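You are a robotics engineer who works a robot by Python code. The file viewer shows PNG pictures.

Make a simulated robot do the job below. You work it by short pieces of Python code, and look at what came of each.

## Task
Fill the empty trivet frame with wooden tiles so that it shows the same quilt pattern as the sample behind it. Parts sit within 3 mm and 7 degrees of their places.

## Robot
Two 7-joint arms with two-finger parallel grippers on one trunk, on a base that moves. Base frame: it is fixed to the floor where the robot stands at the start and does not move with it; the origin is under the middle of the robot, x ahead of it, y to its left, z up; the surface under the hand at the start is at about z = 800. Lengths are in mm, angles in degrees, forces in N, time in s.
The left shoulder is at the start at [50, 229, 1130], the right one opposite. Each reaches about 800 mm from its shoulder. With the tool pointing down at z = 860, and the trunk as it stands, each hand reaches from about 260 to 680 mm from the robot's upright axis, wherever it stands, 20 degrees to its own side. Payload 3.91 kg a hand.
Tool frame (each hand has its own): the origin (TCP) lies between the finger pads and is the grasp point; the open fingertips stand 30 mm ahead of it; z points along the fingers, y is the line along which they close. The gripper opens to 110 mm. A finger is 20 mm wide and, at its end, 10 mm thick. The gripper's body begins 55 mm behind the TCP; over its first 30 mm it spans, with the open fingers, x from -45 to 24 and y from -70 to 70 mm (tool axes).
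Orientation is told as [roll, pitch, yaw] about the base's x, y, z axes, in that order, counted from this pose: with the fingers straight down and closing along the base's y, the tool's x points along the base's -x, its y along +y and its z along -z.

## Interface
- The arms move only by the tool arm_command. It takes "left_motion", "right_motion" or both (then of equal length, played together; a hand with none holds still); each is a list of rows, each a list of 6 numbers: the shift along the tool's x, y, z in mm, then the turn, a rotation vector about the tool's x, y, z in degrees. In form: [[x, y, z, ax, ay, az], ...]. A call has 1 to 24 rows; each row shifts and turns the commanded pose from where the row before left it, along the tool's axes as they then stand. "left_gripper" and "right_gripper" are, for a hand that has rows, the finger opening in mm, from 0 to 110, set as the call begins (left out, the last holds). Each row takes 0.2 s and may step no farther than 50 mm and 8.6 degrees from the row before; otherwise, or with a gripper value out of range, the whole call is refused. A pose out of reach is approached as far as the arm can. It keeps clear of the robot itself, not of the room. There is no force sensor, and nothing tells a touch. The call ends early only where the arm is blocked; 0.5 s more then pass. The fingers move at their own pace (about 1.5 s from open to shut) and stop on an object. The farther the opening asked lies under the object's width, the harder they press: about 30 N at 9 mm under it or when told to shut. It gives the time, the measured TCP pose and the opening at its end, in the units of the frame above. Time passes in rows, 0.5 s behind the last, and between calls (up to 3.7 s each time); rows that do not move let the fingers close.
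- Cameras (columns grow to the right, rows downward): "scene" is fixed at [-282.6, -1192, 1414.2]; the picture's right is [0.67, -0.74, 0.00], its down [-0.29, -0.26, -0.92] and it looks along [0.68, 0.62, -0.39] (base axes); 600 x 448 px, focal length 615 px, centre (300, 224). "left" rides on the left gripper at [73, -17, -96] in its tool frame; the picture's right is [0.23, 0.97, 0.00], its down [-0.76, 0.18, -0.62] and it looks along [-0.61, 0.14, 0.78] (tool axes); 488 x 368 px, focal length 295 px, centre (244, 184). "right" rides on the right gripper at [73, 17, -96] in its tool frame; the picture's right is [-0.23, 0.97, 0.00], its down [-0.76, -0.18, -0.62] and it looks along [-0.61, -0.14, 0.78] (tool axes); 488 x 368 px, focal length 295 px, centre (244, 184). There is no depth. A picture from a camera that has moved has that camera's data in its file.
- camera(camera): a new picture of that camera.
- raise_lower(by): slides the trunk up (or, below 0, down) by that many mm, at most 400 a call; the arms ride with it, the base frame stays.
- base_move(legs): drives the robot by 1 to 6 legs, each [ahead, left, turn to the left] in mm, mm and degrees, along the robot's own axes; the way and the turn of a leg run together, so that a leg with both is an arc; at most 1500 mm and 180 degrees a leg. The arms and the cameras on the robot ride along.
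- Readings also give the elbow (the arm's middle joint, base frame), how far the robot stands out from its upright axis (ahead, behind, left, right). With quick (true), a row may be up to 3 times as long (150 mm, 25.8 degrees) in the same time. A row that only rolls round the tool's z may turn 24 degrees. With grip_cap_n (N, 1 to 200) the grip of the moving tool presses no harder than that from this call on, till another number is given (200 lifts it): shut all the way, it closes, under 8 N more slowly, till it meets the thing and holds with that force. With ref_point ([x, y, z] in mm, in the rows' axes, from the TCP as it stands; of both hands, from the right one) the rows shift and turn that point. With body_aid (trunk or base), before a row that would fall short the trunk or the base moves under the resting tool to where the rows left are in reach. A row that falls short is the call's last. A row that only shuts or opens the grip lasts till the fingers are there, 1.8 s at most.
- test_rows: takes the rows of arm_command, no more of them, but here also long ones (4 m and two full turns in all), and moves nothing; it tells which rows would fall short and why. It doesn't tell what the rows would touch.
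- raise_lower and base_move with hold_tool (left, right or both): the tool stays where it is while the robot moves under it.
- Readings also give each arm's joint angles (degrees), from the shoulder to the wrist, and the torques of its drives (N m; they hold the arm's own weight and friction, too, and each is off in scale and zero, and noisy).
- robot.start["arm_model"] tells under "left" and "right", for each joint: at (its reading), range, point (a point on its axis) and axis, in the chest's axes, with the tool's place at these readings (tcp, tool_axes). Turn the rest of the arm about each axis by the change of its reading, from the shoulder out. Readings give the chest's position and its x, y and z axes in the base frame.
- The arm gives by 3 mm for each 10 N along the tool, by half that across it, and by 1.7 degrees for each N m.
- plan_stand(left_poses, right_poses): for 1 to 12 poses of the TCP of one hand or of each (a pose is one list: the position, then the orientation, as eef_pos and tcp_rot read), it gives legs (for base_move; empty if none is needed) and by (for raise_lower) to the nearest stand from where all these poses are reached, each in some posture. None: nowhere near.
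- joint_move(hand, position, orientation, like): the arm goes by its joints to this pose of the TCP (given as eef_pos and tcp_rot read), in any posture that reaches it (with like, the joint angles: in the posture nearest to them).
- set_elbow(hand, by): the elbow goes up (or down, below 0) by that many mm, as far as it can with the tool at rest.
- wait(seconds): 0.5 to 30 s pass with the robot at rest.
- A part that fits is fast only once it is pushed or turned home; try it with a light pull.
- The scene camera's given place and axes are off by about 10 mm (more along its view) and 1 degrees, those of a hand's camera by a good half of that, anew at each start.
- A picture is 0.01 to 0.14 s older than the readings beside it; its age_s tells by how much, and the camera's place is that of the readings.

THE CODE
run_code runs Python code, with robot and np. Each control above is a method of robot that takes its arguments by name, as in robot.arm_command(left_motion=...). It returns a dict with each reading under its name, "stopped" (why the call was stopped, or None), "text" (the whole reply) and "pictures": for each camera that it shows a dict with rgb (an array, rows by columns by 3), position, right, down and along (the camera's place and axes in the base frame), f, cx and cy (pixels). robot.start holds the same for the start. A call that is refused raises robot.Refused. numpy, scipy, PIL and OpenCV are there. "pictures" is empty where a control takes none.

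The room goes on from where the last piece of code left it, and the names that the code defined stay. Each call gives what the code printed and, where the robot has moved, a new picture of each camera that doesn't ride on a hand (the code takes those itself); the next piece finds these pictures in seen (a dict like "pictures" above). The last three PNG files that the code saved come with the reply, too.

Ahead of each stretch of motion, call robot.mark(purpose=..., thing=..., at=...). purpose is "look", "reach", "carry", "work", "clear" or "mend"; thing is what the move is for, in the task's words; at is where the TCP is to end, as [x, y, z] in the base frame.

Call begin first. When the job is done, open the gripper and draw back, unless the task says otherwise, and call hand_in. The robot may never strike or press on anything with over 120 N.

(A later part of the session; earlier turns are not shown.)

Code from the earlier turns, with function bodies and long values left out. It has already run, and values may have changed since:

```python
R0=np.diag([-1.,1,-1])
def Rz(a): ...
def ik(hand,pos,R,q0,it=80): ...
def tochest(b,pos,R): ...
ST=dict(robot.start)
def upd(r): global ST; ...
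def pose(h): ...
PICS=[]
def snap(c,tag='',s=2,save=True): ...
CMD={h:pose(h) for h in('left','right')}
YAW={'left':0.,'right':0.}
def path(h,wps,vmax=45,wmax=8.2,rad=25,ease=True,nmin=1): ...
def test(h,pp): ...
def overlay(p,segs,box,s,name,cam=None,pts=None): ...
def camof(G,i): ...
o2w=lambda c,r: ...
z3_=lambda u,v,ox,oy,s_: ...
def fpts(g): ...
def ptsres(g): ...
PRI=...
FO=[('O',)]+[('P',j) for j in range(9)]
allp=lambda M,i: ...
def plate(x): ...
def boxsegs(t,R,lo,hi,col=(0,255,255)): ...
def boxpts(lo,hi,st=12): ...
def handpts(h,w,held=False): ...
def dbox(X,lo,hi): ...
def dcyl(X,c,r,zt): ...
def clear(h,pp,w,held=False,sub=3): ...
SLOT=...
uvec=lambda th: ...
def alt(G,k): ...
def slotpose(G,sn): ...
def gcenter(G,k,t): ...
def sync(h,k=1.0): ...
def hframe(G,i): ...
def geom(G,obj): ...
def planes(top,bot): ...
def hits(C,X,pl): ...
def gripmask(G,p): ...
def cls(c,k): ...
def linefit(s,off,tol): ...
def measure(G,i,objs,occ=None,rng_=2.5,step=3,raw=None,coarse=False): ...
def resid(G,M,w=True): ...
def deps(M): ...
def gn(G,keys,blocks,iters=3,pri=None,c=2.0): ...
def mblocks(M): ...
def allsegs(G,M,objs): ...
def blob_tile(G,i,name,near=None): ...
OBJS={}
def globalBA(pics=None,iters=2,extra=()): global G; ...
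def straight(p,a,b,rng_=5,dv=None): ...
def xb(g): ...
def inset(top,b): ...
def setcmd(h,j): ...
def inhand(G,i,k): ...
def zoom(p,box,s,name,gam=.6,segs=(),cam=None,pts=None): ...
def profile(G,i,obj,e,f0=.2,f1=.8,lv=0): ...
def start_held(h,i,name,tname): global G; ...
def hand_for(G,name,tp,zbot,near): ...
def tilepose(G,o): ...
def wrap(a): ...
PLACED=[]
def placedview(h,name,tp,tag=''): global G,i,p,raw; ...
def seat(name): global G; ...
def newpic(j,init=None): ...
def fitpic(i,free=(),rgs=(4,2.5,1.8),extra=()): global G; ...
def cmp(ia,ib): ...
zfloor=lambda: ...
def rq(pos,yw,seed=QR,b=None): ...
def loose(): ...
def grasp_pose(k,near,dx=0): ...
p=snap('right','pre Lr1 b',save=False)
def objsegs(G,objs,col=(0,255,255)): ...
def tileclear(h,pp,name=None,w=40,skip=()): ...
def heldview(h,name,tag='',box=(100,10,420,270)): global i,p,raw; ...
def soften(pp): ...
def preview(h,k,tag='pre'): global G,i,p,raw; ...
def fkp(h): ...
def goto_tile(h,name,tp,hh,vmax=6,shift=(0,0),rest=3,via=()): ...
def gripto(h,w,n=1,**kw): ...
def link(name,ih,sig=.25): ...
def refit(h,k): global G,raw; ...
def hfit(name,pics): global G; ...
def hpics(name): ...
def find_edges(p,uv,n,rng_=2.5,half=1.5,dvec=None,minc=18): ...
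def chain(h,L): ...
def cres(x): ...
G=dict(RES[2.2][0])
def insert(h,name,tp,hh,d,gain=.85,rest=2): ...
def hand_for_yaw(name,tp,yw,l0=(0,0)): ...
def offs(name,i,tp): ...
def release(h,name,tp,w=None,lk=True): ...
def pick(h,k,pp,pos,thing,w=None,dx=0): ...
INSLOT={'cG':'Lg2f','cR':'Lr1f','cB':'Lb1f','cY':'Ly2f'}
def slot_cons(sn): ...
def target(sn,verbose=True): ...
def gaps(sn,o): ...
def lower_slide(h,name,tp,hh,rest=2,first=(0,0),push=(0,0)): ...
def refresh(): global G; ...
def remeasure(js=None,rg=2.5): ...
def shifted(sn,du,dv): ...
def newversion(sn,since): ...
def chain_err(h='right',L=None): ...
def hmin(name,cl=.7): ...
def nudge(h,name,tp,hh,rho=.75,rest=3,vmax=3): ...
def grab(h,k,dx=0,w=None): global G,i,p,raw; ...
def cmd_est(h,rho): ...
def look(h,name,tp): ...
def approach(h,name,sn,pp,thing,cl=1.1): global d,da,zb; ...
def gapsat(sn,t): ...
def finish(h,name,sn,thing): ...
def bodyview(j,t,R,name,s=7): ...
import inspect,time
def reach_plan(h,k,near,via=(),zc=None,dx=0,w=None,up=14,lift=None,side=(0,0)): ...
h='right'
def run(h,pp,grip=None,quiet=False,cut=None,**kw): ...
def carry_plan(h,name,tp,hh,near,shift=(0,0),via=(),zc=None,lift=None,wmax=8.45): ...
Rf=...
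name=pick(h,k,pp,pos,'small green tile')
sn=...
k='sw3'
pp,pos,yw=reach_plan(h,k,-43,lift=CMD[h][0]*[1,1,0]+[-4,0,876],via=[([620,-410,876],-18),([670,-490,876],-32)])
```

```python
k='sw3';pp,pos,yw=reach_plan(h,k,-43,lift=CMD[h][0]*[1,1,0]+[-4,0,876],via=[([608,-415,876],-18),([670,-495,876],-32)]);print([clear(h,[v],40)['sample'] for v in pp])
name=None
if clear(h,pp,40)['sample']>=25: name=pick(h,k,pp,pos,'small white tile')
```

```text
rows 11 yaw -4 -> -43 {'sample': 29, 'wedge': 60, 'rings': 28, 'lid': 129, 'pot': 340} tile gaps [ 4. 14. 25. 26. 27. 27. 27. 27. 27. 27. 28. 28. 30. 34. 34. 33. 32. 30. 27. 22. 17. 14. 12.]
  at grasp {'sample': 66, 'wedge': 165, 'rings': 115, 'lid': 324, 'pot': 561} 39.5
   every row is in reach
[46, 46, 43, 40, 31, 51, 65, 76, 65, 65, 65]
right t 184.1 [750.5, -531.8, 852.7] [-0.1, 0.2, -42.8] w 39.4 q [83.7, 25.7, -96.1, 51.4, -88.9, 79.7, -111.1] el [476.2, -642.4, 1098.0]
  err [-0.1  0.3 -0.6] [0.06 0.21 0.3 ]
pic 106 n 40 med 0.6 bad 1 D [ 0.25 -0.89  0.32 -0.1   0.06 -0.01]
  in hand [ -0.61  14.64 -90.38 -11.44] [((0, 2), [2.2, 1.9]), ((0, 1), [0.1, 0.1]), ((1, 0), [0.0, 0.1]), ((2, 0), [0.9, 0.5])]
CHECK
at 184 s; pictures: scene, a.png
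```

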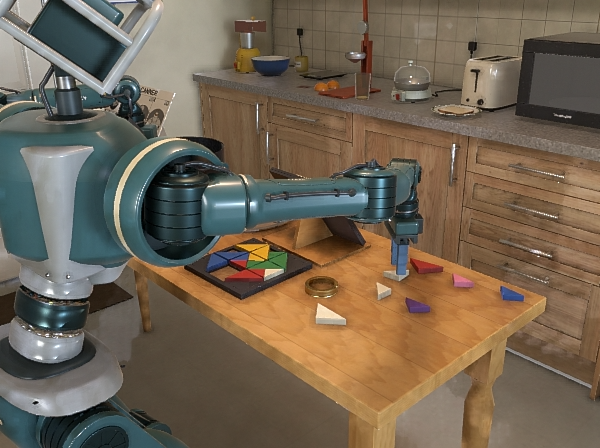

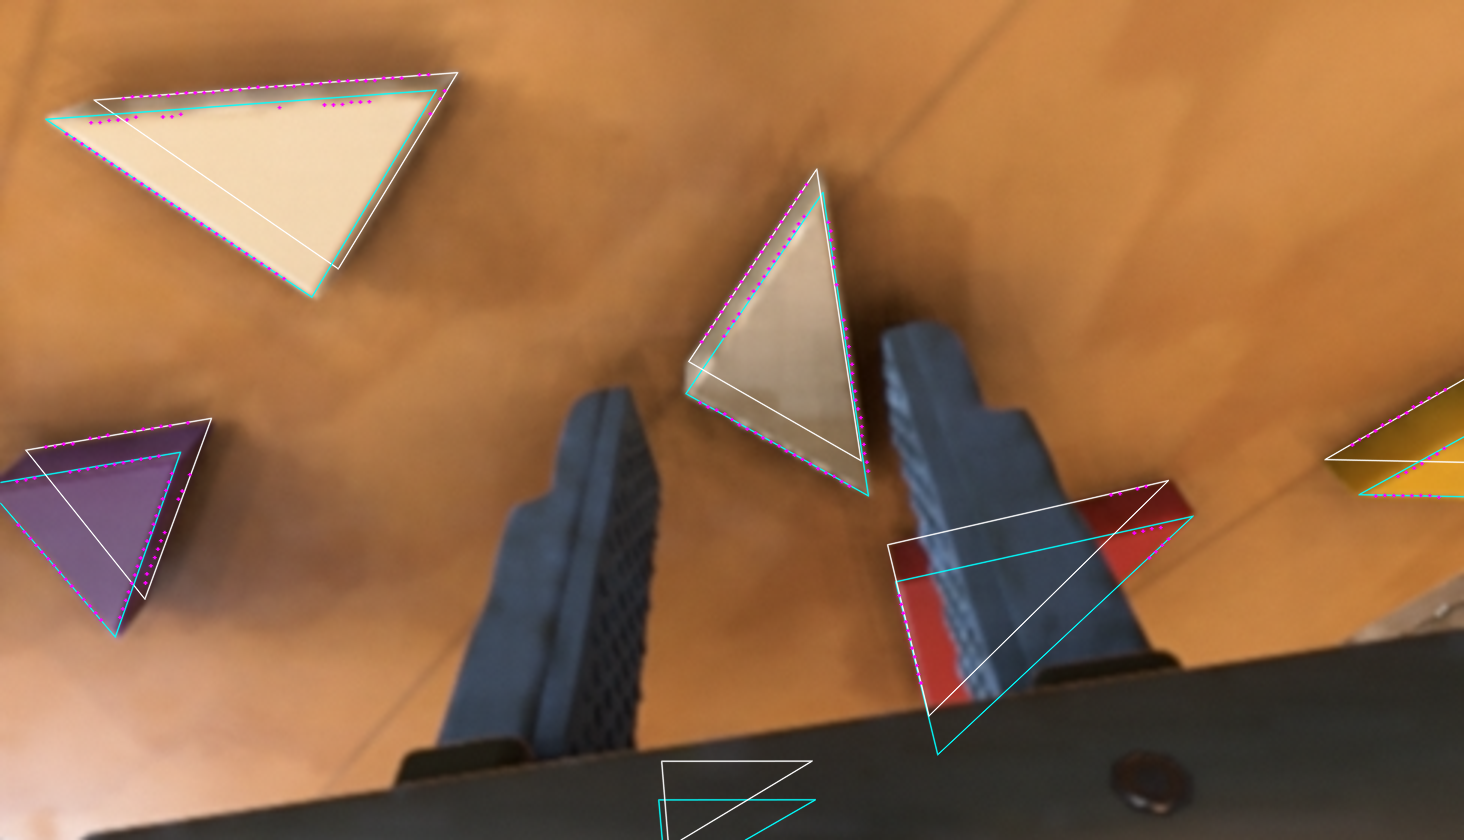

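```python
name=grab(h,k)
PRI['H'+name][0][3]=G['H'+name][3];PRI['H'+name][1][3]=.15;print(PRI['H'+name])
sn='wF';tp=target(sn);tp[:2]+=uvec(tp[2])*.45;print(gapsat(sn,tp))
def tile_wp(name,tp,hh,off,near,lean=(0,0)):
    t2=tp.copy();t2[:2]+=off;pos,yw=hand_for(G,name,t2,zfloor()+hh,near);pos[:2]=hand_for_yaw(name,t2,yw,lean);return (pos,yw,lean)
u_=-uvec(tp[2]);p0=CMD[h][0]
wps=[([p0[0]-2,p0[1],880],YAW[h]-2),([640,-480,880],-62),([585,-360,878],-84),tile_wp(name,tp,19,u_*-4,-94,(0,-3.5)),tile_wp(name,tp,14.5,u_*3.5,-94,(0,-3)),tile_wp(name,tp,9.5,u_*4.5,-94,(0,-1.5))]
pp=soften(path(h,wps,rad=14,vmax=42));pp=pp[:-1]+[np.r_[wps[-2][0],wps[-2][1],wps[-2][2]],pp[-1]] if pp[-2][2]>wps[-2][0][2]+2 else pp
print(np.round(pp,1));print([clear(h,[v],28)['sample'] for v in pp]);print(np.round(tileclear(h,pp,name,28),1));test(h,pp)
print(clear(h,[np.r_[hand_for(G,name,tp,zfloor()+hmin(name),-94)[0],-94,0,0]],34))
```

```text
arm error now [ 0.44 -0.38 -0.07  0.    0.27  0.33]
pic 107 n 38 med 1.09 bad 2 D [ 0.65 -0.68 -1.01 -0.04  0.13  0.07]
  before closing [  0.21  13.51 -89.85   2.66]
right t 186.2 [750.2, -530.9, 840.5] [-0.1, 0.0, -43.4] w 28.5 q [82.4, 25.1, -96.3, 50.5, -89.3, 78.3, -110.7] el [481.1, -643.7, 1092.0]
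pic 108 n 36 med 0.52 bad 2 D [ 0.46  0.01 -0.76 -0.06  0.08  0.12]
   arm error now [ 0.36  0.68  0.48 -0.12  0.21  0.01]
H [  0.37  13.98 -90.     1.91  -0.14   0.02] sd [0.15 0.09 0.14 0.18 0.36 0.29] [((0, 2), [-0.6, -0.7]), ((0, 1), [0.3, 0.2]), ((1, 0), [0.1, 0.1]), ((2, 0), [-0.3, 0.7])]
(array([  0.35,  14.19, -90.  ,   1.91,   0.  ,   0.  ]), array([3.  , 0.25, 0.15, 0.15, 0.5 , 0.5 ]))
wF shift [-0.2   0.09] play 0.91 [('eY', np.float64(1.11)), ('sG', np.float64(1.01)), ('wall', np.float64(0.71))]
[('eY', 0.5945095024536613), ('sG', 0.5945095024536045), ('wall', 1.3627075539875477)]
[[ 749.2 -531.4  862.4  -44.4   -0.    -0. ]
 [ 725.  -520.3  880.   -48.9    0.     0. ]
 [ 690.3 -503.9  880.   -54.2    0.     0. ]
 [ 655.5 -487.4  880.   -59.6    0.     0. ]
 [ 630.7 -459.7  879.7  -65.7    0.     0. ]
 [ 614.7 -424.7  879.1  -72.1    0.     0. ]
 [ 598.6 -389.8  878.5  -78.5    0.     0. ]
 [ 589.  -353.5  877.3  -84.5    0.    -0.2]
 [ 605.5 -319.   873.7  -87.7    0.    -1.3]
 [ 622.6 -284.8  870.2  -90.7    0.    -2.4]
 [ 640.9 -251.4  865.9  -93.7    0.    -3.3]
 [ 647.1 -250.5  860.   -93.8    0.    -2.1]
 [ 650.2 -250.   857.   -93.9    0.    -1.5]]
[63, 54, 57, 67, 53, 45, 50, 57, 43, 33, 23, 18, 16]
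[22.5 22.7 22.8 23.  23.2 29.4 29.6 32.8 28.1 28.1 28.1 28.1 28.1 28.1 28.1 28.1 28.1 25.9 22.6 21.4 21.3 21.2 21.  20.9 20.7 20.6 19.9 18.9 18.7 18.4 18.1
 17.8 17.5 16.5 15.6 14.6 13.7 12.7 11.8 10.8  9.9  8.7  7.6  6.5  5.3  3.9  2.5  1.1  1.3  1.9  2.4  3.   3.6]
13 rows: every row is in reach
{'sample': 20, 'wedge': 28, 'rings': 140, 'lid': 122, 'pot': 282}
at 186 s; pictures: scene, a.png
```

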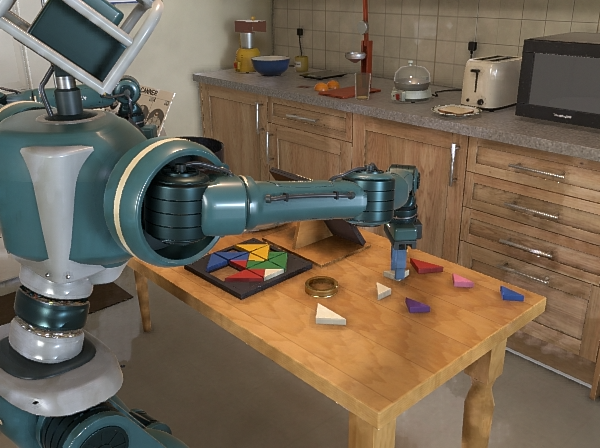

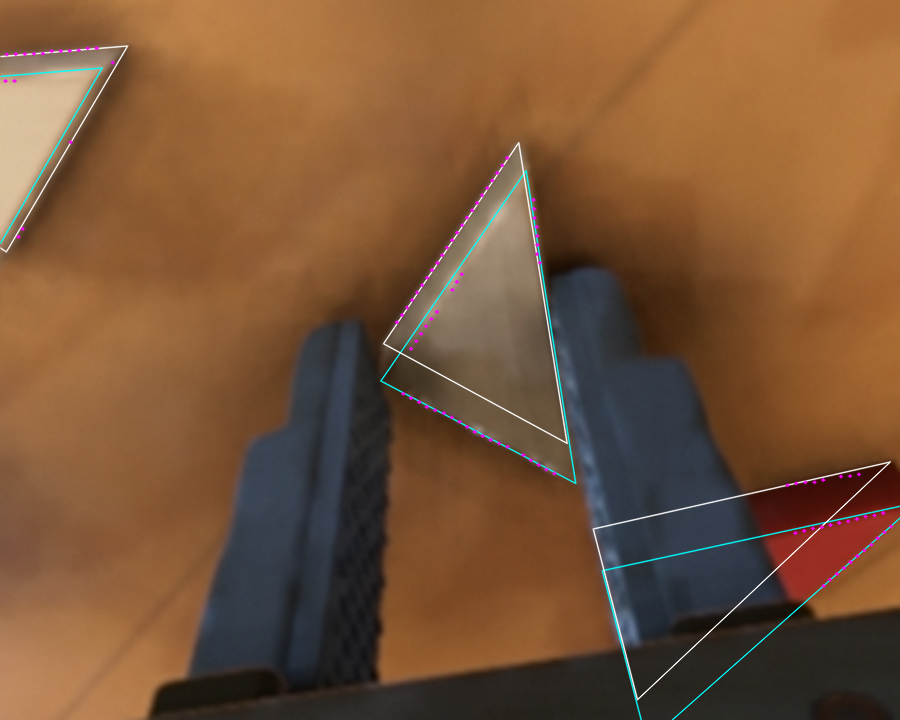

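```python
PRI['H'+name][0][3]=2.3;PRI['H'+name][1][3]=.12
V=lambda w_:np.r_[w_[0],w_[1],w_[2]]
wps=[([p0[0]-2,p0[1],880],YAW[h]-2),([640,-480,880],-62),([588,-360,878],-84),tile_wp(name,tp,19,u_*0,-94,(0,-3))]
pp=path(h,wps,rad=18,vmax=42)+[V(tile_wp(name,tp,16,u_*4.3,-94,(0,-2.3))),V(tile_wp(name,tp,12,u_*4.6,-94,(0,-1.5))),V(tile_wp(name,tp,9.5,u_*4.5,-94,(0,-.8)))]
cl=[clear(h,[v],28)['sample'] for v in pp];tc=tileclear(h,pp,name,28);print(cl,np.round(tc[-18:],1));r=test(h,pp)
if min(cl)>=12 and tc.min()>2.5 and 'every row' in r['text']:
    approach(h,name,sn,pp,'small white tile',cl=.9);print(G['H'+name])
```

```text
[63, 53, 58, 65, 48, 44, 52, 46, 33, 23, 19, 14, 15, 15] [8.6 7.6 7.2 6.8 6.5 6.1 5.3 4.6 3.9 3.5 3.5 3.6 3.6 3.7 3.7 3.7 3.6 3.6]
14 rows: every row is in reach
right t 189.5 [650.1, -249.8, 857.8] [1.3, 0.2, -93.9] w 28.4 q [83.2, 0.1, -96.3, 63.6, -94.5, 80.8, -21.7] el [499.5, -508.1, 1095.3]
  err [-0.6  0.2  0.8] [ 0.11 -0.51  0.  ]
pic 109 n 62 med 0.67 bad 1 D [-0.09 -0.05 -0.39 -0.07  0.01 -0.11]
  held: [((1, 0), [0.1, -0.2]), ((2, 0), [0.9, 0.9])]
off [4.19 0.  ] -0.12 h [10.53  9.95 10.34] tips above floor 20.2
  slot [('eY', 0.51), ('sG', 0.59), ('wall', 1.36)]
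   arm error now [-0.55  0.18  0.43  0.02 -0.42 -0.09]
   step [-3.79  0.19 -4.28]
pic 110 n 62 med 0.5 bad 2 D [-0.25  0.56  0.46 -0.04 -0.01 -0.06]
  held: [((0, 2), [0.1, -0.1]), ((1, 0), [0.1, -0.0]), ((2, 0), [-1.0, 0.3])]
off [-0.32  0.24] -0.06 h [5.18 5.37 5.04] tips above floor 15.3
[('eY', 0.11), ('sG', 0.48), ('wall', 1.67)] [16.67, -0.16, 4.78, 0.58, 0.06, 0.07, -0.15]
[  0.23  14.09 -90.01   2.19  -0.33   0.08]
at 191 s; pictures: scene, a.png, b.png
```

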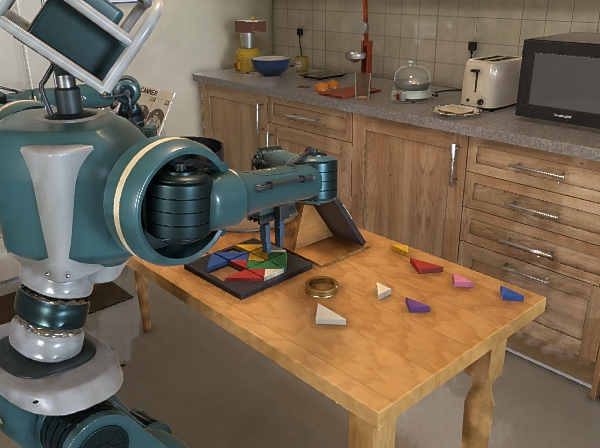

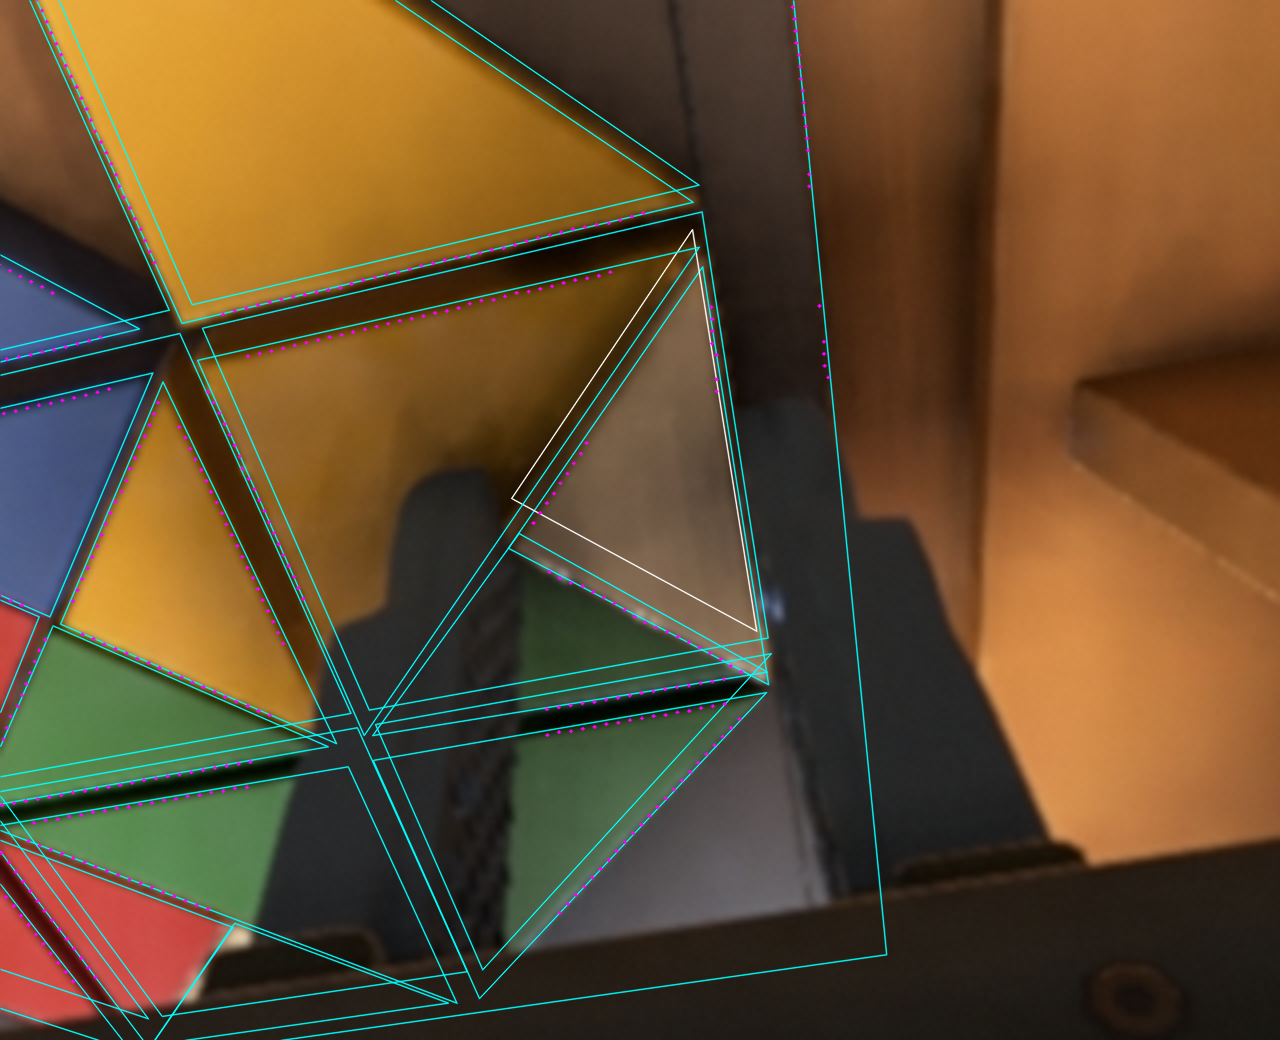

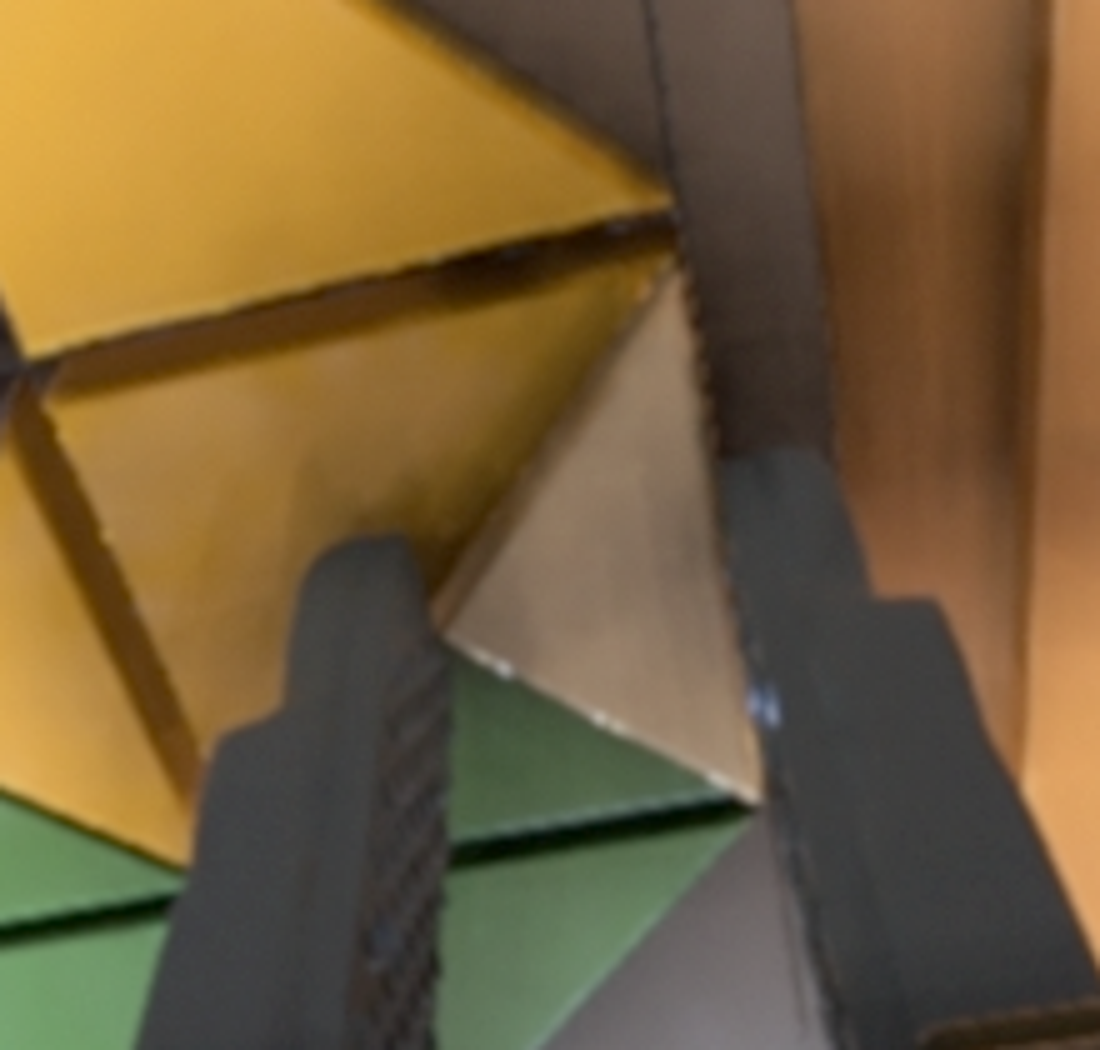

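```python
finish(h,name,sn,'small white tile');zoom(p,(140,20,360,230),5,'b.png',.75)
print(ST['robot x, y, heading'],{k_:ST[k_] for k_ in ST if 'stand' in k_ or 'out' in k_})
for k_ in ('sy2','Lr2','sb2','sw2','sw4'): print(k_,G['T'+k_])
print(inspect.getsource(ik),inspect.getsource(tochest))
print(robot.start['arm_model']['right'])
```

```text
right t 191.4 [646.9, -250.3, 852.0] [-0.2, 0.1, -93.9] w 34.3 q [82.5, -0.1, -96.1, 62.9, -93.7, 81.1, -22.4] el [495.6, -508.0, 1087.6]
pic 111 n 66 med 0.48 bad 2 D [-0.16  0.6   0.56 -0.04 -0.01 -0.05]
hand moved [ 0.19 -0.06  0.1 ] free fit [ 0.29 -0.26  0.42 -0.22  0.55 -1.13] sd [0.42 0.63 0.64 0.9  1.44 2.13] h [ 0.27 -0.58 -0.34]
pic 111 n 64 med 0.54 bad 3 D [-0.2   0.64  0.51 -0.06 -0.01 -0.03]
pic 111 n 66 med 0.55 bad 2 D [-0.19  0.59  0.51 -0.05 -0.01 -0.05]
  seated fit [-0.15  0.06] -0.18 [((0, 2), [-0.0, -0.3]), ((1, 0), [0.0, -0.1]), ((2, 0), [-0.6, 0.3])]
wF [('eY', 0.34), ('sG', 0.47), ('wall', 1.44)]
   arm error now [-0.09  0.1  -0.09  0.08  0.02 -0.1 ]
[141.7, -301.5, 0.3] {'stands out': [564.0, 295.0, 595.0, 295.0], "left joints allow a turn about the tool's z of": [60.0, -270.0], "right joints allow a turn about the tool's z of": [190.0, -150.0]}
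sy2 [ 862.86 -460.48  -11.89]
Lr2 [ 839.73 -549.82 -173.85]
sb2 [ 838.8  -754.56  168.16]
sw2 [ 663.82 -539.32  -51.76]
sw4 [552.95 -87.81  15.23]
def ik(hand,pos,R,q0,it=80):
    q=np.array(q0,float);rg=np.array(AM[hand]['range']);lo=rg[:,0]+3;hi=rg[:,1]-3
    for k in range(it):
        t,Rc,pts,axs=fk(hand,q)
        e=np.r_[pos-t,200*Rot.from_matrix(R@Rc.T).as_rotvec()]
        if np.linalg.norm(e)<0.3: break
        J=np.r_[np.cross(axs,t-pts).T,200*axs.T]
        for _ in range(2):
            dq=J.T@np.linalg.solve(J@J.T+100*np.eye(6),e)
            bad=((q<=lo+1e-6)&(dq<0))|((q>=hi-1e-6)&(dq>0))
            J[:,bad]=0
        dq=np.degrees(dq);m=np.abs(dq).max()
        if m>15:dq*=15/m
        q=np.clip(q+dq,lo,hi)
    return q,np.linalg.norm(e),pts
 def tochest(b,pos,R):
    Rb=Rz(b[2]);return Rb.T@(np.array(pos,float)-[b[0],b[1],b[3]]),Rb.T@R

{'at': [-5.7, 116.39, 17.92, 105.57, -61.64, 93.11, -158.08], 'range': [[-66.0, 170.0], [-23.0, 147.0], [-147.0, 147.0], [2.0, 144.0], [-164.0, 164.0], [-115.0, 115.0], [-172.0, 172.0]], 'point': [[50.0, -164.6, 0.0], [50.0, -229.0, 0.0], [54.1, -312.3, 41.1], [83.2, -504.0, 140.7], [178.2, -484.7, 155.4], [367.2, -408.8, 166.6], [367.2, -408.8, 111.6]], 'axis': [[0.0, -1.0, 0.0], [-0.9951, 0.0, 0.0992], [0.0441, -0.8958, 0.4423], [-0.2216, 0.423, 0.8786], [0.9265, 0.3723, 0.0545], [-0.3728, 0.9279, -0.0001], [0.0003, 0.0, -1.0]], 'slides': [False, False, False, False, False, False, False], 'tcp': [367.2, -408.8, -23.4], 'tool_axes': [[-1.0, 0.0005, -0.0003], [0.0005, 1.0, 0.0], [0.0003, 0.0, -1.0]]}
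at 191 s; pictures: scene, a.png, b.png
```

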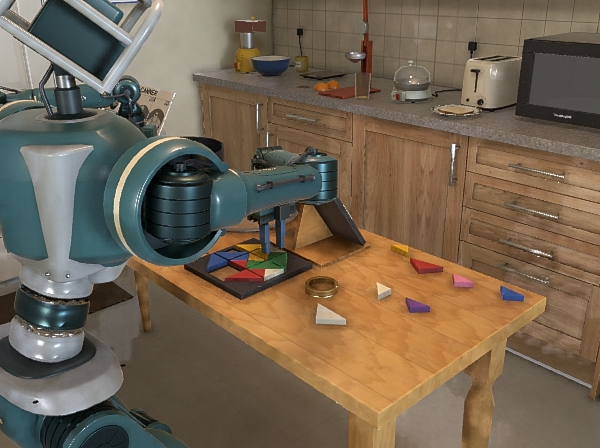

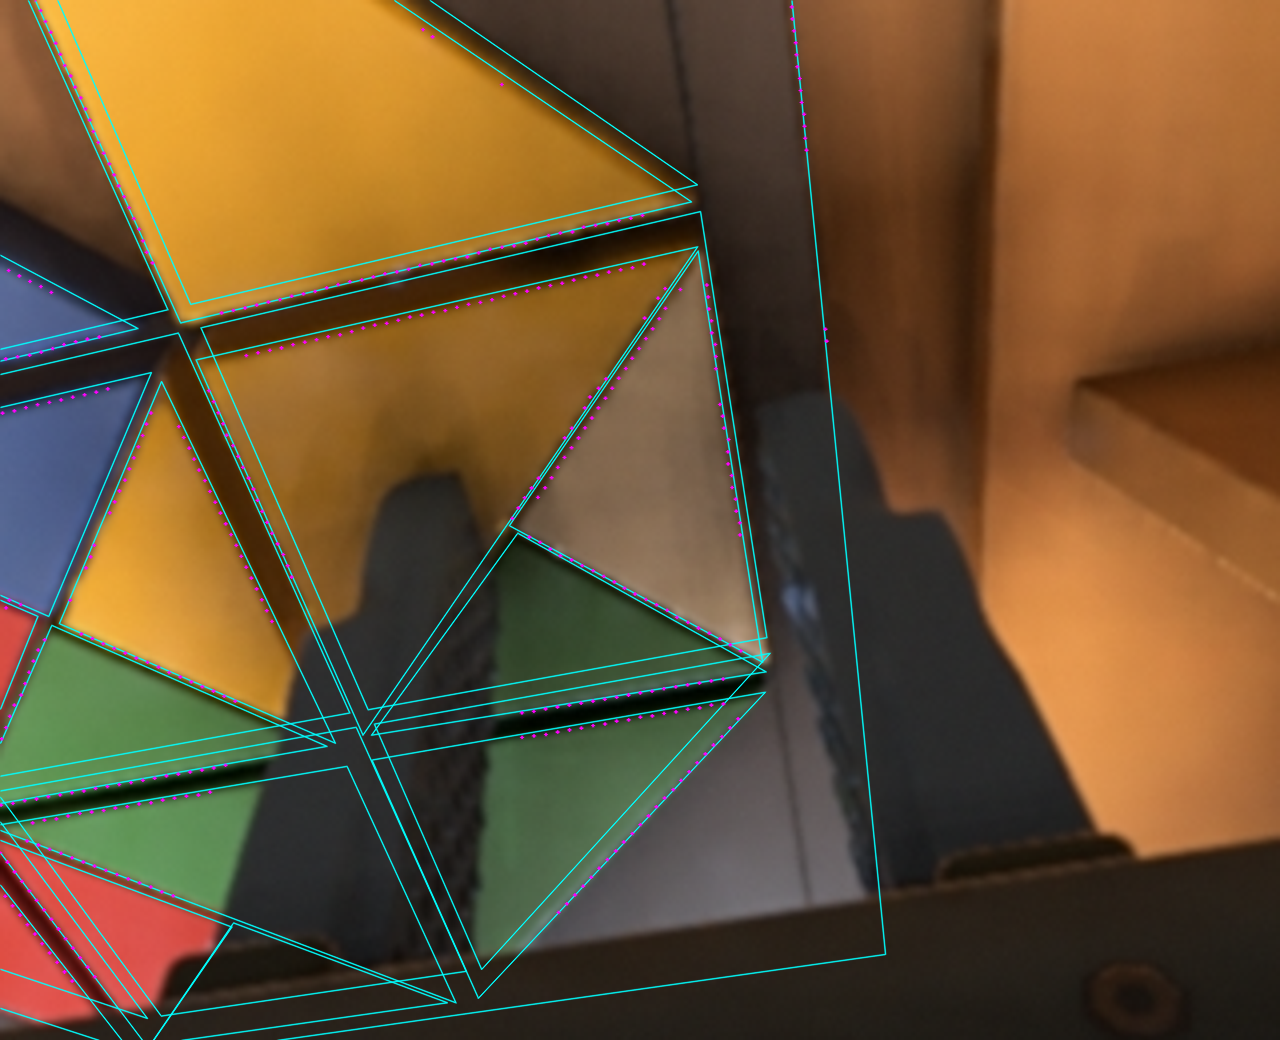

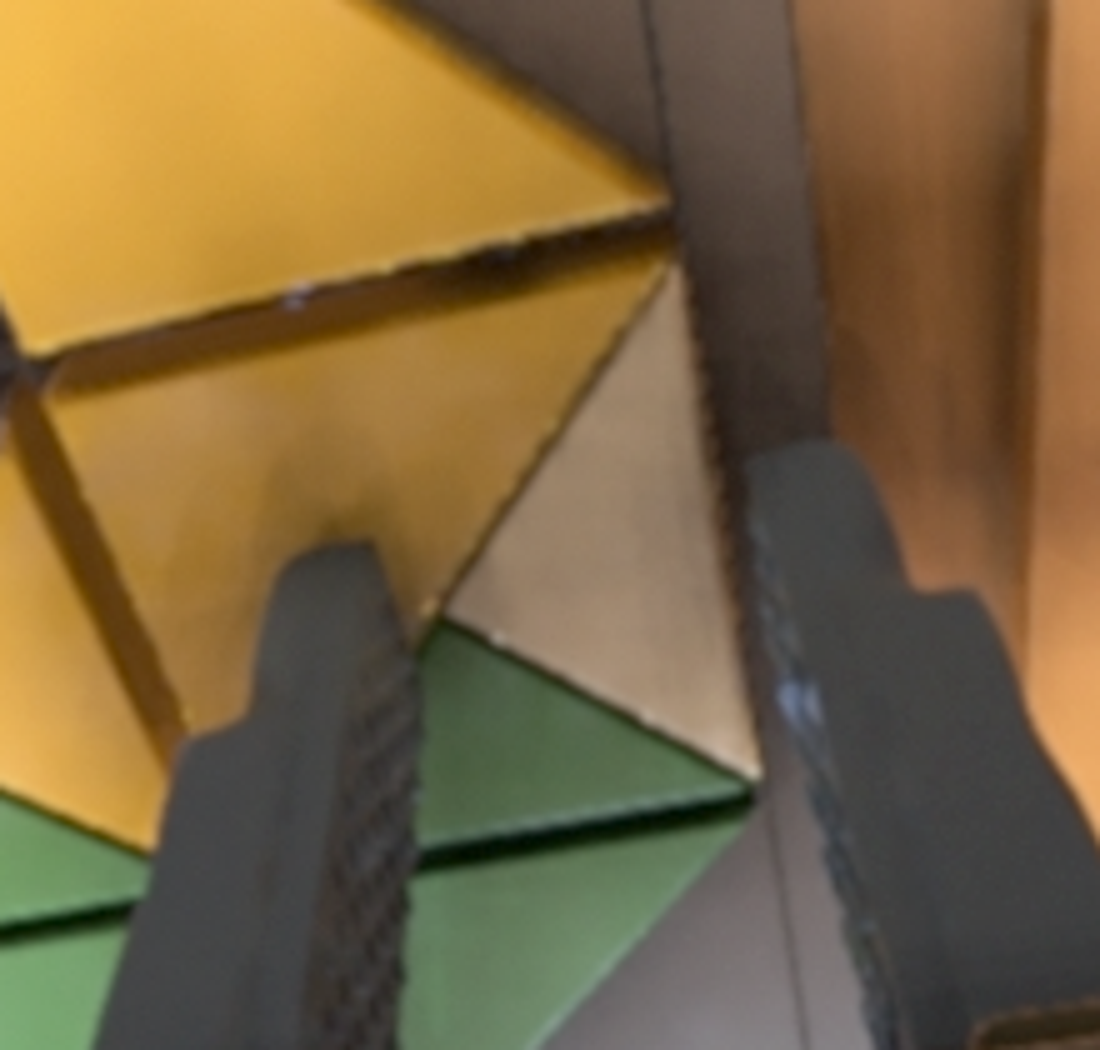

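```python
def slot_tcp(sn):
    t=slotpose(G,sn);return np.r_[t[:2]+uvec(t[2])*alt(G,SLOT[sn][3])/2,852]
qr=np.array(ST['right_joint angles']);ql=np.array(ST['left_joint angles']);print(qr,ql,ST['left_elbow'] if 'left_elbow' in ST else [k_ for k_ in ST])
def sol(hand,pos,yw,b,seed):
    # solve with the wrist roll freed, so that the yaw is not wrapped
    q,e,pts=ik(hand,*tochest(b,pos,Rz(-94 if hand=='right' else 90)@R0),seed);q7=q[6]-(yw-(-94 if hand=='right' else 90))
    return np.round(np.r_[q[:6],q7]).astype(int).tolist(),round(e,1)
for b in [(145,-335,22,1131),(145,-340,25,1131),(148,-330,28,1131)]:
    print(b)
    for nm,pos_,yw_ in [('sy2',grasp_pose('sy2',-102)[0]+[0,0,35],-102),('sy2',*grasp_pose('sy2',-102)),('Lr2',*grasp_pose('Lr2',-84)),('sb2',*grasp_pose('sb2',-102)),('sw2',*grasp_pose('sw2',38)),('sY',slot_tcp('sY'),86),('wL',slot_tcp('wL'),-4),('eR',slot_tcp('eR'),41),('sB',slot_tcp('sB'),-4)]:
        print('  ',nm,np.round(pos_),round(yw_),sol('right',pos_,yw_,b,qr))
    for nm,pos_,yw_ in [('sw4',*grasp_pose('sw4',105)),('wN',slot_tcp('wN'),86),('park',np.array([519,90,989]),41)]:
        print('  L',nm,np.round(pos_),round(yw_),sol('left',pos_,yw_,b,ql))
```

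```text
[ 82.5  -0.1 -96.1  62.9 -93.7  81.1 -22.4] [ 109.8   81.2 -102.7  113.8  -84.6   94.7 -106.5] [256.0, 234.4, 1148.6]
(145, -335, 22, 1131)
   sy2 [ 877. -463.  874.] -102 ([84, 26, -93, 22, -87, 83, -61], np.float64(0.1))
   sy2 [ 877. -463.  839.] -102 ([80, 20, -93, 9, -86, 80, -67], np.float64(0.3))
   Lr2 [ 819. -552.  839.] -84 ([82, 53, -96, 58, -88, 76, -68], np.float64(0.0))
   sb2 [ 825. -752.  839.] -102 ([79, 58, -97, 30, -79, 77, -85], np.float64(0.0))
   sw2 [ 673. -550.  839.] 38 ([84, 75, -101, 104, -96, 74, -166], np.float64(0.1))
   sY [ 589. -183.  852.] 86 ([83, 16, -97, 86, -96, 81, -174], np.float64(0.0))
   wL [ 574. -167.  852.] -4 ([83, 13, -97, 85, -96, 81, -81], np.float64(0.0))
   eR [ 520. -256.  852.] 41 ([83, 29, -100, 112, -100, 80, -114], np.float64(0.0))
   sB [ 507. -225.  852.] -4 ([83, 22, -99, 108, -100, 81, -67], np.float64(0.1))
  L sw4 [567. -84. 839.] 105 ([89, 22, -107, 86, -90, 72, -62], np.float64(0.1))
  L wN [ 491. -239.  852.] 86 ([90, 7, -106, 101, -94, 75, -13], np.float64(0.1))
  L park [519  90 989] 41 ([105, 47, -103, 90, -80, 88, -21], np.float64(0.1))
(145, -340, 25, 1131)
   sy2 [ 877. -463.  874.] -102 ([84, 35, -94, 33, -87, 82, -55], np.float64(0.2))
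   sy2 [ 877. -463.  839.] -102 ([81, 32, -94, 28, -86, 79, -58], np.float64(0.0))
   Lr2 [ 819. -552.  839.] -84 ([82, 58, -97, 62, -87, 76, -67], np.float64(0.0))
   sb2 [ 825. -752.  839.] -102 ([79, 65, -98, 37, -78, 76, -82], np.float64(0.0))
   sw2 [ 673. -550.  839.] 38 ([84, 79, -102, 106, -96, 73, -165], np.float64(0.0))
   sY [ 589. -183.  852.] 86 ([83, 20, -97, 88, -96, 80, -172], np.float64(0.1))
   wL [ 574. -167.  852.] -4 ([83, 17, -97, 87, -96, 81, -79], np.float64(0.1))
   eR [ 520. -256.  852.] 41 ([83, 31, -100, 114, -101, 80, -112], np.float64(0.0))
   sB [ 507. -225.  852.] -4 ([83, 25, -99, 110, -100, 81, -65], np.float64(0.0))
  L sw4 [567. -84. 839.] 105 ([89, 18, -107, 83, -89, 73, -65], np.float64(0.2))
  L wN [ 491. -239.  852.] 86 ([89, 5, -106, 99, -93, 75, -16], np.float64(0.1))
  L park [519  90 989] 41 ([104, 42, -103, 86, -79, 88, -23], np.float64(0.1))
(148, -330, 28, 1131)
   sy2 [ 877. -463.  874.] -102 ([84, 44, -94, 43, -87, 82, -52], np.float64(0.1))
   sy2 [ 877. -463.  839.] -102 ([81, 43, -95, 40, -86, 78, -53], np.float64(0.2))
   Lr2 [ 819. -552.  839.] -84 ([82, 65, -98, 67, -87, 75, -66], np.float64(0.0))
   sb2 [ 825. -752.  839.] -102 ([79, 71, -101, 40, -76, 74, -83], np.float64(0.2))
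   sw2 [ 673. -550.  839.] 38 ([84, 86, -102, 109, -97, 72, -167], np.float64(0.0))
   sY [ 589. -183.  852.] 86 ([83, 26, -98, 94, -97, 80, -169], np.float64(0.0))
   wL [ 574. -167.  852.] -4 ([83, 23, -97, 93, -97, 80, -76], np.float64(0.0))
   eR [ 520. -256.  852.] 41 ([83, 37, -100, 118, -102, 80, -110], np.float64(0.0))
   sB [ 507. -225.  852.] -4 ([83, 31, -100, 115, -101, 81, -62], np.float64(0.0))
  L sw4 [567. -84. 839.] 105 ([88, 13, -106, 80, -89, 73, -66], np.float64(0.0))
  L wN [ 491. -239.  852.] 86 ([89, 0, -105, 96, -93, 75, -17], np.float64(0.3))
  L park [519  90 989] 41 ([104, 37, -102, 85, -79, 87, -23], np.float64(0.0))
at 191 s; pictures: none, as the robot has not moved
```

```python
p0=CMD[h][0]
wps=[([p0[0]-14,p0[1],874],YAW[h]-1),([575,-330,880],-140),([590,-440,880],-195),([770,-505,880],-268)]
pp=path(h,wps,rad=25,vmax=42,wmax=8.45)
print(len(pp),[clear(h,[v],40)['sample'] for v in pp],clear(h,pp,40),np.round(tileclear(h,pp,None,40)[::3]));test(h,pp);print(np.round(pp))
```

```text
22 [25, 34, 42, 39, 37, 35, 29, 22, 21, 24, 44, 73, 71, 56, 51, 43, 30, 37, 47, 64, 80, 84] {'sample': 18, 'wedge': 28, 'rings': 32, 'lid': 122, 'pot': 282} [ 3. 16. 23. 26. 27. 28. 29. 29. 30. 30. 31. 31. 31. 31. 31. 31. 31. 31. 32. 32. 32. 34. 40. 38. 38. 38. 38. 38. 38. 38.]
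22 rows: every row is in reach
[[ 633. -253.  870.  -96.    0.    0.]
 [ 620. -268.  875. -105.    0.    0.]
 [ 609. -282.  876. -113.    0.    0.]
 [ 598. -297.  878. -122.    0.    0.]
 [ 588. -312.  879. -130.    0.    0.]
 [ 580. -328.  879. -139.    0.    0.]
 [ 578. -344.  880. -147.    0.    0.]
 [ 579. -361.  880. -155.    0.    0.]
 [ 581. -377.  880. -164.    0.    0.]
 [ 584. -394.  880. -172.    0.    0.]
 [ 586. -411.  880. -181.    0.    0.]
 [ 590. -427.  880. -189.    0.    0.]
 [ 599. -440.  880. -197.    0.    0.]
 [ 617. -450.  880. -206.    0.    0.]
 [ 637. -457.  880. -214.    0.    0.]
 [ 658. -465.  880. -223.    0.    0.]
 [ 679. -472.  880. -231.    0.    0.]
 [ 700. -480.  880. -239.    0.    0.]
 [ 720. -487.  880. -248.    0.    0.]
 [ 741. -495.  880. -256.    0.    0.]
 [ 762. -502.  880. -265.    0.    0.]
 [ 770. -505.  880. -268.    0.    0.]]
at 191 s; pictures: scene
```

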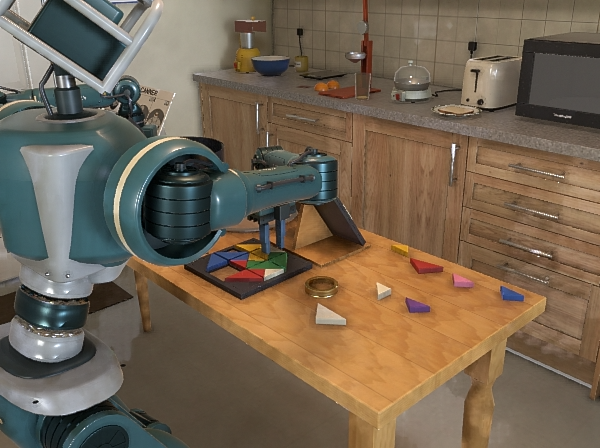

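```python
gp=grasp_pose('sy2',-282)[0]
robot.mark(purpose='reach',thing='small yellow tile',at=[float(x) for x in gp])
wps[1]=([568,-330,880],-138);wps[2]=([588,-445,880],-195)
pp=path(h,wps,rad=25,vmax=42,wmax=8.45);print(clear(h,pp,40))
run(h,pp,grip=alt(G,'sy2')+11)
b4=(pose('left'),pose('right'))
r=upd(robot.base_move(legs=[[0,-38,24.7]],hold_tool='both'));print(r['text'])
print(pose('left')[0]-b4[0][0],pose('right')[0]-b4[1][0])
```

```text
{'sample': 20, 'wedge': 28, 'rings': 32, 'lid': 122, 'pot': 282}
right t 196.4 [770.8, -505.3, 881.0] [0.2, 0.0, 92.3] w 39.0 q [85.0, 18.4, -92.5, 42.0, -90.1, 84.0, 111.5] el [489.0, -607.1, 1102.0]
  err [ 0.8 -0.3  1. ] [-0.01  0.2   0.3 ]
clock: 200.5
left_eef_pos: [518.7, 90.4, 990.1]
left_tcp_rot: [-0.2, -0.2, 41.5]
left_grip_width: 44.8
left_joint angles: [103.0, 43.1, -100.0, 88.1, -80.6, 89.0, -119.3]
left_joint torques: [13.38, -0.65, 7.28, -1.03, -0.09, -0.05, -0.2]
left_elbow: [228.3, 169.3, 1180.0]
right_eef_pos: [770.6, -504.6, 880.6]
right_tcp_rot: [-0.2, -0.2, 92.2]
right_grip_width: 39.0
right_joint angles: [85.6, 63.3, -94.4, 83.3, -91.0, 81.2, 132.7]
right_joint torques: [12.33, 0.67, 5.69, -0.07, 0.04, 0.16, -0.11]
right_elbow: [543.5, -698.0, 1117.9]
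trunk travel left (down, up): [-349.0, 154.0]
robot x, y, heading: [154.3, -335.0, 24.6]
stands out: [562.0, 295.0, 494.0, 555.0]
chest position: [149.5, -335.9, 1129.0]
chest axes: [[0.9081, 0.4188, -0.0003], [-0.4188, 0.9081, -0.0003], [0.0001, 0.0004, 1.0]]
[-0.1  0.5  1.3] [-0.2  0.7 -0.4]
at 200 s; pictures: scene
```

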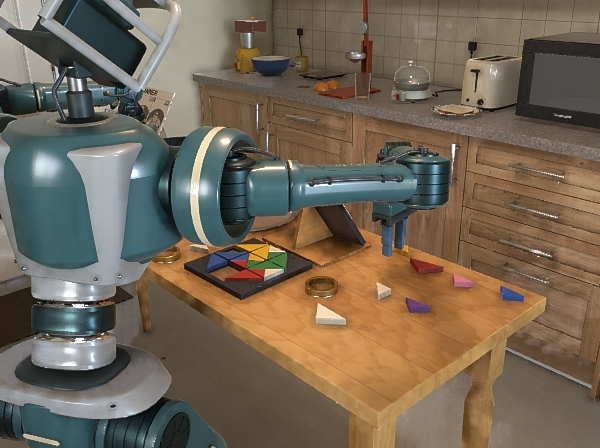

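```python
SEGT=ST['clock']
sync('left');sync('right');print(YAW)
p=snap(h,'after base',save=False);i=len(PICS)-1;newpic(i);OBJS[i]=FO+PLACED+loose();raw,sd=fitpic(i,rgs=(5,3,2));setcmd(h,i)
overlay(p,objsegs(G,OBJS[i]),(0,0,488,280),3,'a.png',camof(G,i),raw)
k='sy2';pos,yw=grasp_pose(k,-282)
pp=soften(path(h,[([pos[0]-3,pos[1]-1,874],yw),(pos+[0,0,14],yw)],rad=16,vmax=42));print(clear(h,pp,40),np.round(tileclear(h,pp,None,40)[::2]));test(h,pp+[np.r_[pos,yw,0,0]]);print(np.round(pp))
```

```text
{'left': np.float64(41.49965093344072), 'right': np.float64(-267.80034906655925)}
pic 112 n 20 med 0.66 bad 0 D [-1.65  0.16  0.45  0.01 -0.03  0.16]
{'sample': 45, 'wedge': 124, 'rings': 120, 'lid': 286, 'pot': 527} [40. 39. 38. 37. 36. 35. 34. 29. 24. 20. 16. 14. 12.]
7 rows: every row is in reach
[[ 787. -498.  880. -270.    0.   -0.]
 [ 817. -486.  878. -274.    0.   -0.]
 [ 848. -474.  876. -278.    0.   -0.]
 [ 875. -464.  866. -282.    0.   -0.]
 [ 876. -464.  858. -282.    0.   -0.]
 [ 877. -463.  853. -282.    0.    0.]]
at 200 s; pictures: scene, a.png
```

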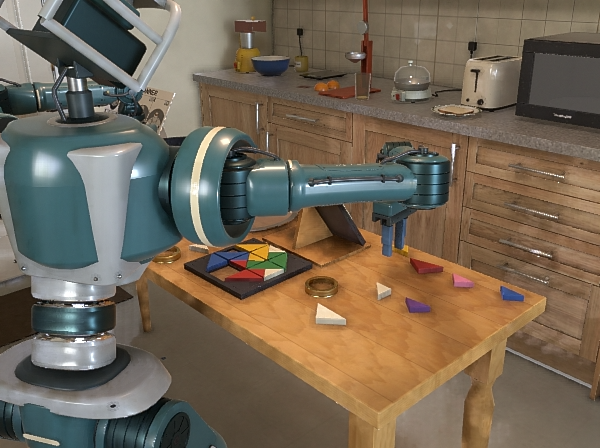

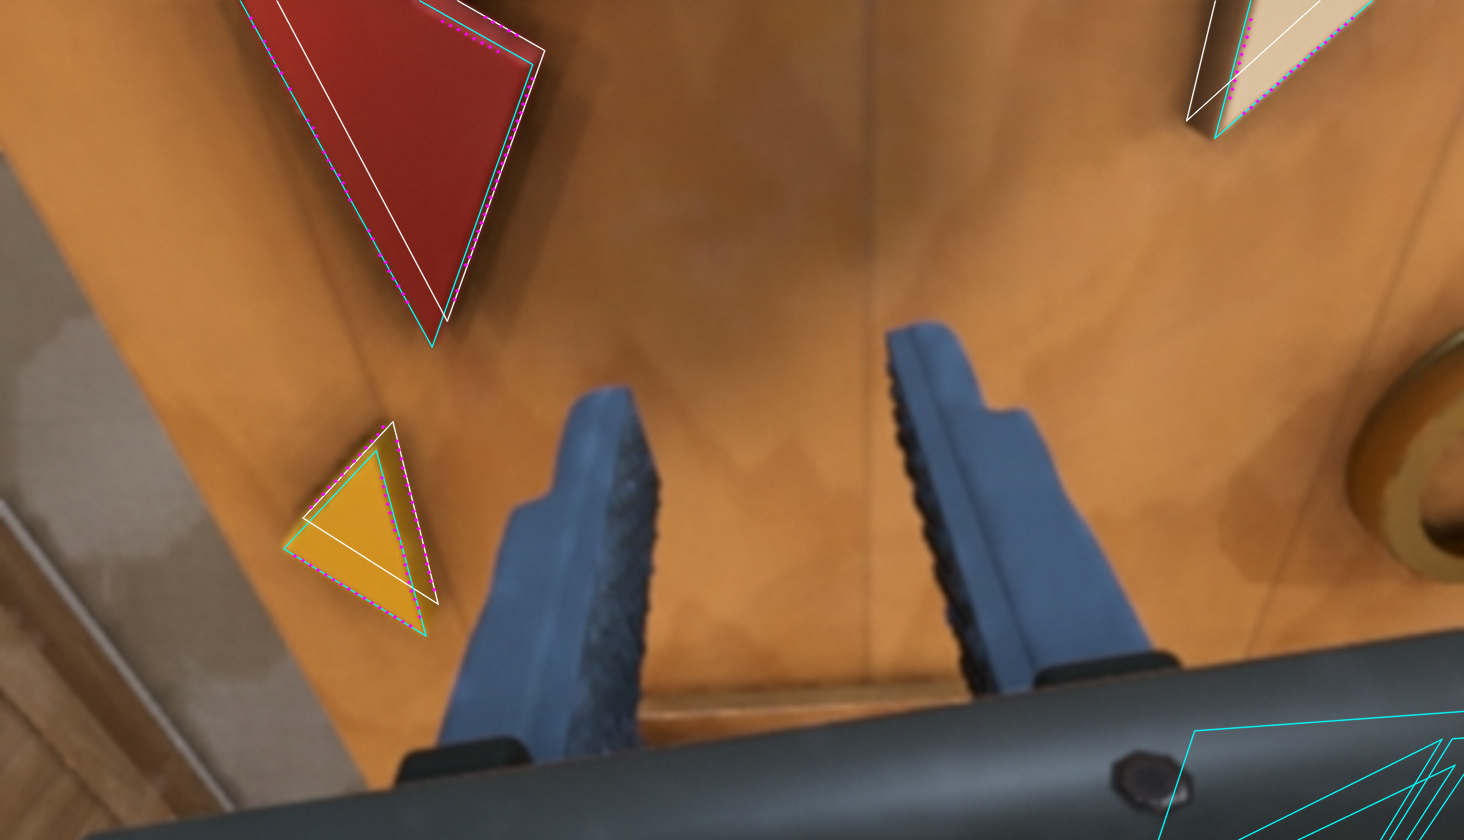

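```python
name=pick(h,k,pp,pos,'small yellow tile')
if name:
    PRI['H'+name][0][3]=G['H'+name][3];PRI['H'+name][1][3]=.3
    sn='sY';tp=shifted(sn,-.35,-.1);print(gapsat(sn,tp))
    pp,pos,yw=carry_plan(h,name,tp,9.5,-94,shift=Rf@[.3,4.8],via=[([700,-490,882],-245),([585,-440,882],-195),([560,-330,882],-150)]);test(h,pp);print(np.round(pp))
```

```text
right t 202.0 [877.9, -464.6, 852.8] [0.0, 0.2, 78.1] w 39.0 q [81.8, 34.8, -92.0, 32.6, -88.2, 80.8, 124.5] el [596.3, -556.1, 1090.2]
  err [ 1.2 -1.2 -0.5] [-0.2   0.04 -0.01]
pic 113 n 8 med 0.73 bad 0 D [-0.72  1.75  0.53  0.04  0.02 -0.02]
  in hand [ -0.53  14.49 -89.9  -11.71] [((0, 2), [-0.6, -0.5]), ((0, 1), [0.1, 0.5]), ((1, 0), [0.3, -0.4]), ((2, 0), [-0.1, 0.2])]
pic 114 n 8 med 0.84 bad 0 D [ 0.11  0.04 -0.04  0.02  0.01 -0.01]
  before closing [ -0.1   13.71 -89.91   2.92]
right t 204.1 [876.2, -463.2, 838.7] [0.0, 0.2, 78.1] w 28.4 q [80.3, 34.1, -92.0, 31.4, -88.1, 79.4, 123.9] el [596.0, -555.7, 1085.0]
pic 115 n 8 med 0.51 bad 0 D [ 0.    0.    0.45  0.02  0.   -0.  ]
H [  0.04  14.4  -89.97   2.44  -0.13   0.02] sd [0.36 0.12 0.14 0.59 0.37 0.29] [((0, 2), [-0.8, -0.6]), ((0, 1), [-0.0, 0.2]), ((1, 0), [0.2, -0.6]), ((2, 0), [-0.0, -0.0])]
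[('free', 0.5294118692854681), ('eB', 0.36971135379945963), ('wall', 1.056188564582044)]
rows 26 yaw -282 -> -94 {'sample': 31, 'wedge': 80, 'rings': 34, 'lid': 110, 'pot': 235} tile gaps [19. 19. 22. 21. 29. 29. 37. 39. 46. 30. 30. 30. 31. 31. 30. 25. 24. 24. 24. 24. 24. 24. 24. 24. 24. 24. 24. 24. 23. 23. 23. 23. 23. 23. 23. 23. 23. 22. 22.
 22. 22. 22. 22. 22. 21. 21. 21. 17. 13.  8.  4.  4.  4.]
  sample [48, 46, 56, 56, 47, 45, 38, 48, 56, 59, 72, 85, 55, 34, 33, 35, 43, 49, 54, 62, 71, 77, 77, 76, 77, 78]
26 rows: every row is in reach
[[ 875. -462.  864. -280.   -0.    0.]
 [ 844. -467.  880. -273.    0.    0.]
 [ 804. -473.  881. -265.    0.    0.]
 [ 764. -480.  881. -257.    0.    0.]
 [ 724. -486.  882. -250.    0.    0.]
 [ 693. -486.  882. -242.    0.    0.]
 [ 673. -478.  882. -233.    0.    0.]
 [ 654. -470.  882. -225.    0.    0.]
 [ 636. -462.  882. -217.    0.    0.]
 [ 617. -454.  882. -209.    0.    0.]
 [ 598. -445.  882. -201.    0.    0.]
 [ 585. -433.  882. -192.    0.    0.]
 [ 579. -414.  882. -184.    0.    0.]
 [ 574. -394.  882. -176.    0.    0.]
 [ 570. -374.  882. -168.    0.    0.]
 [ 565. -354.  882. -160.    0.    0.]
 [ 562. -333.  882. -151.    0.    0.]
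 [ 563. -312.  882. -143.    0.    0.]
 [ 568. -290.  881. -135.    0.    0.]
 [ 572. -267.  881. -127.    0.    0.]
 [ 576. -245.  881. -119.    0.    0.]
 [ 580. -223.  881. -111.    0.    0.]
 [ 584. -201.  880. -102.    0.    0.]
 [ 588. -179.  873.  -94.    0.    0.]
 [ 589. -178.  862.  -94.    0.    0.]
 [ 589. -178.  856.  -94.    0.    0.]]
at 204 s; pictures: scene, a.png
```

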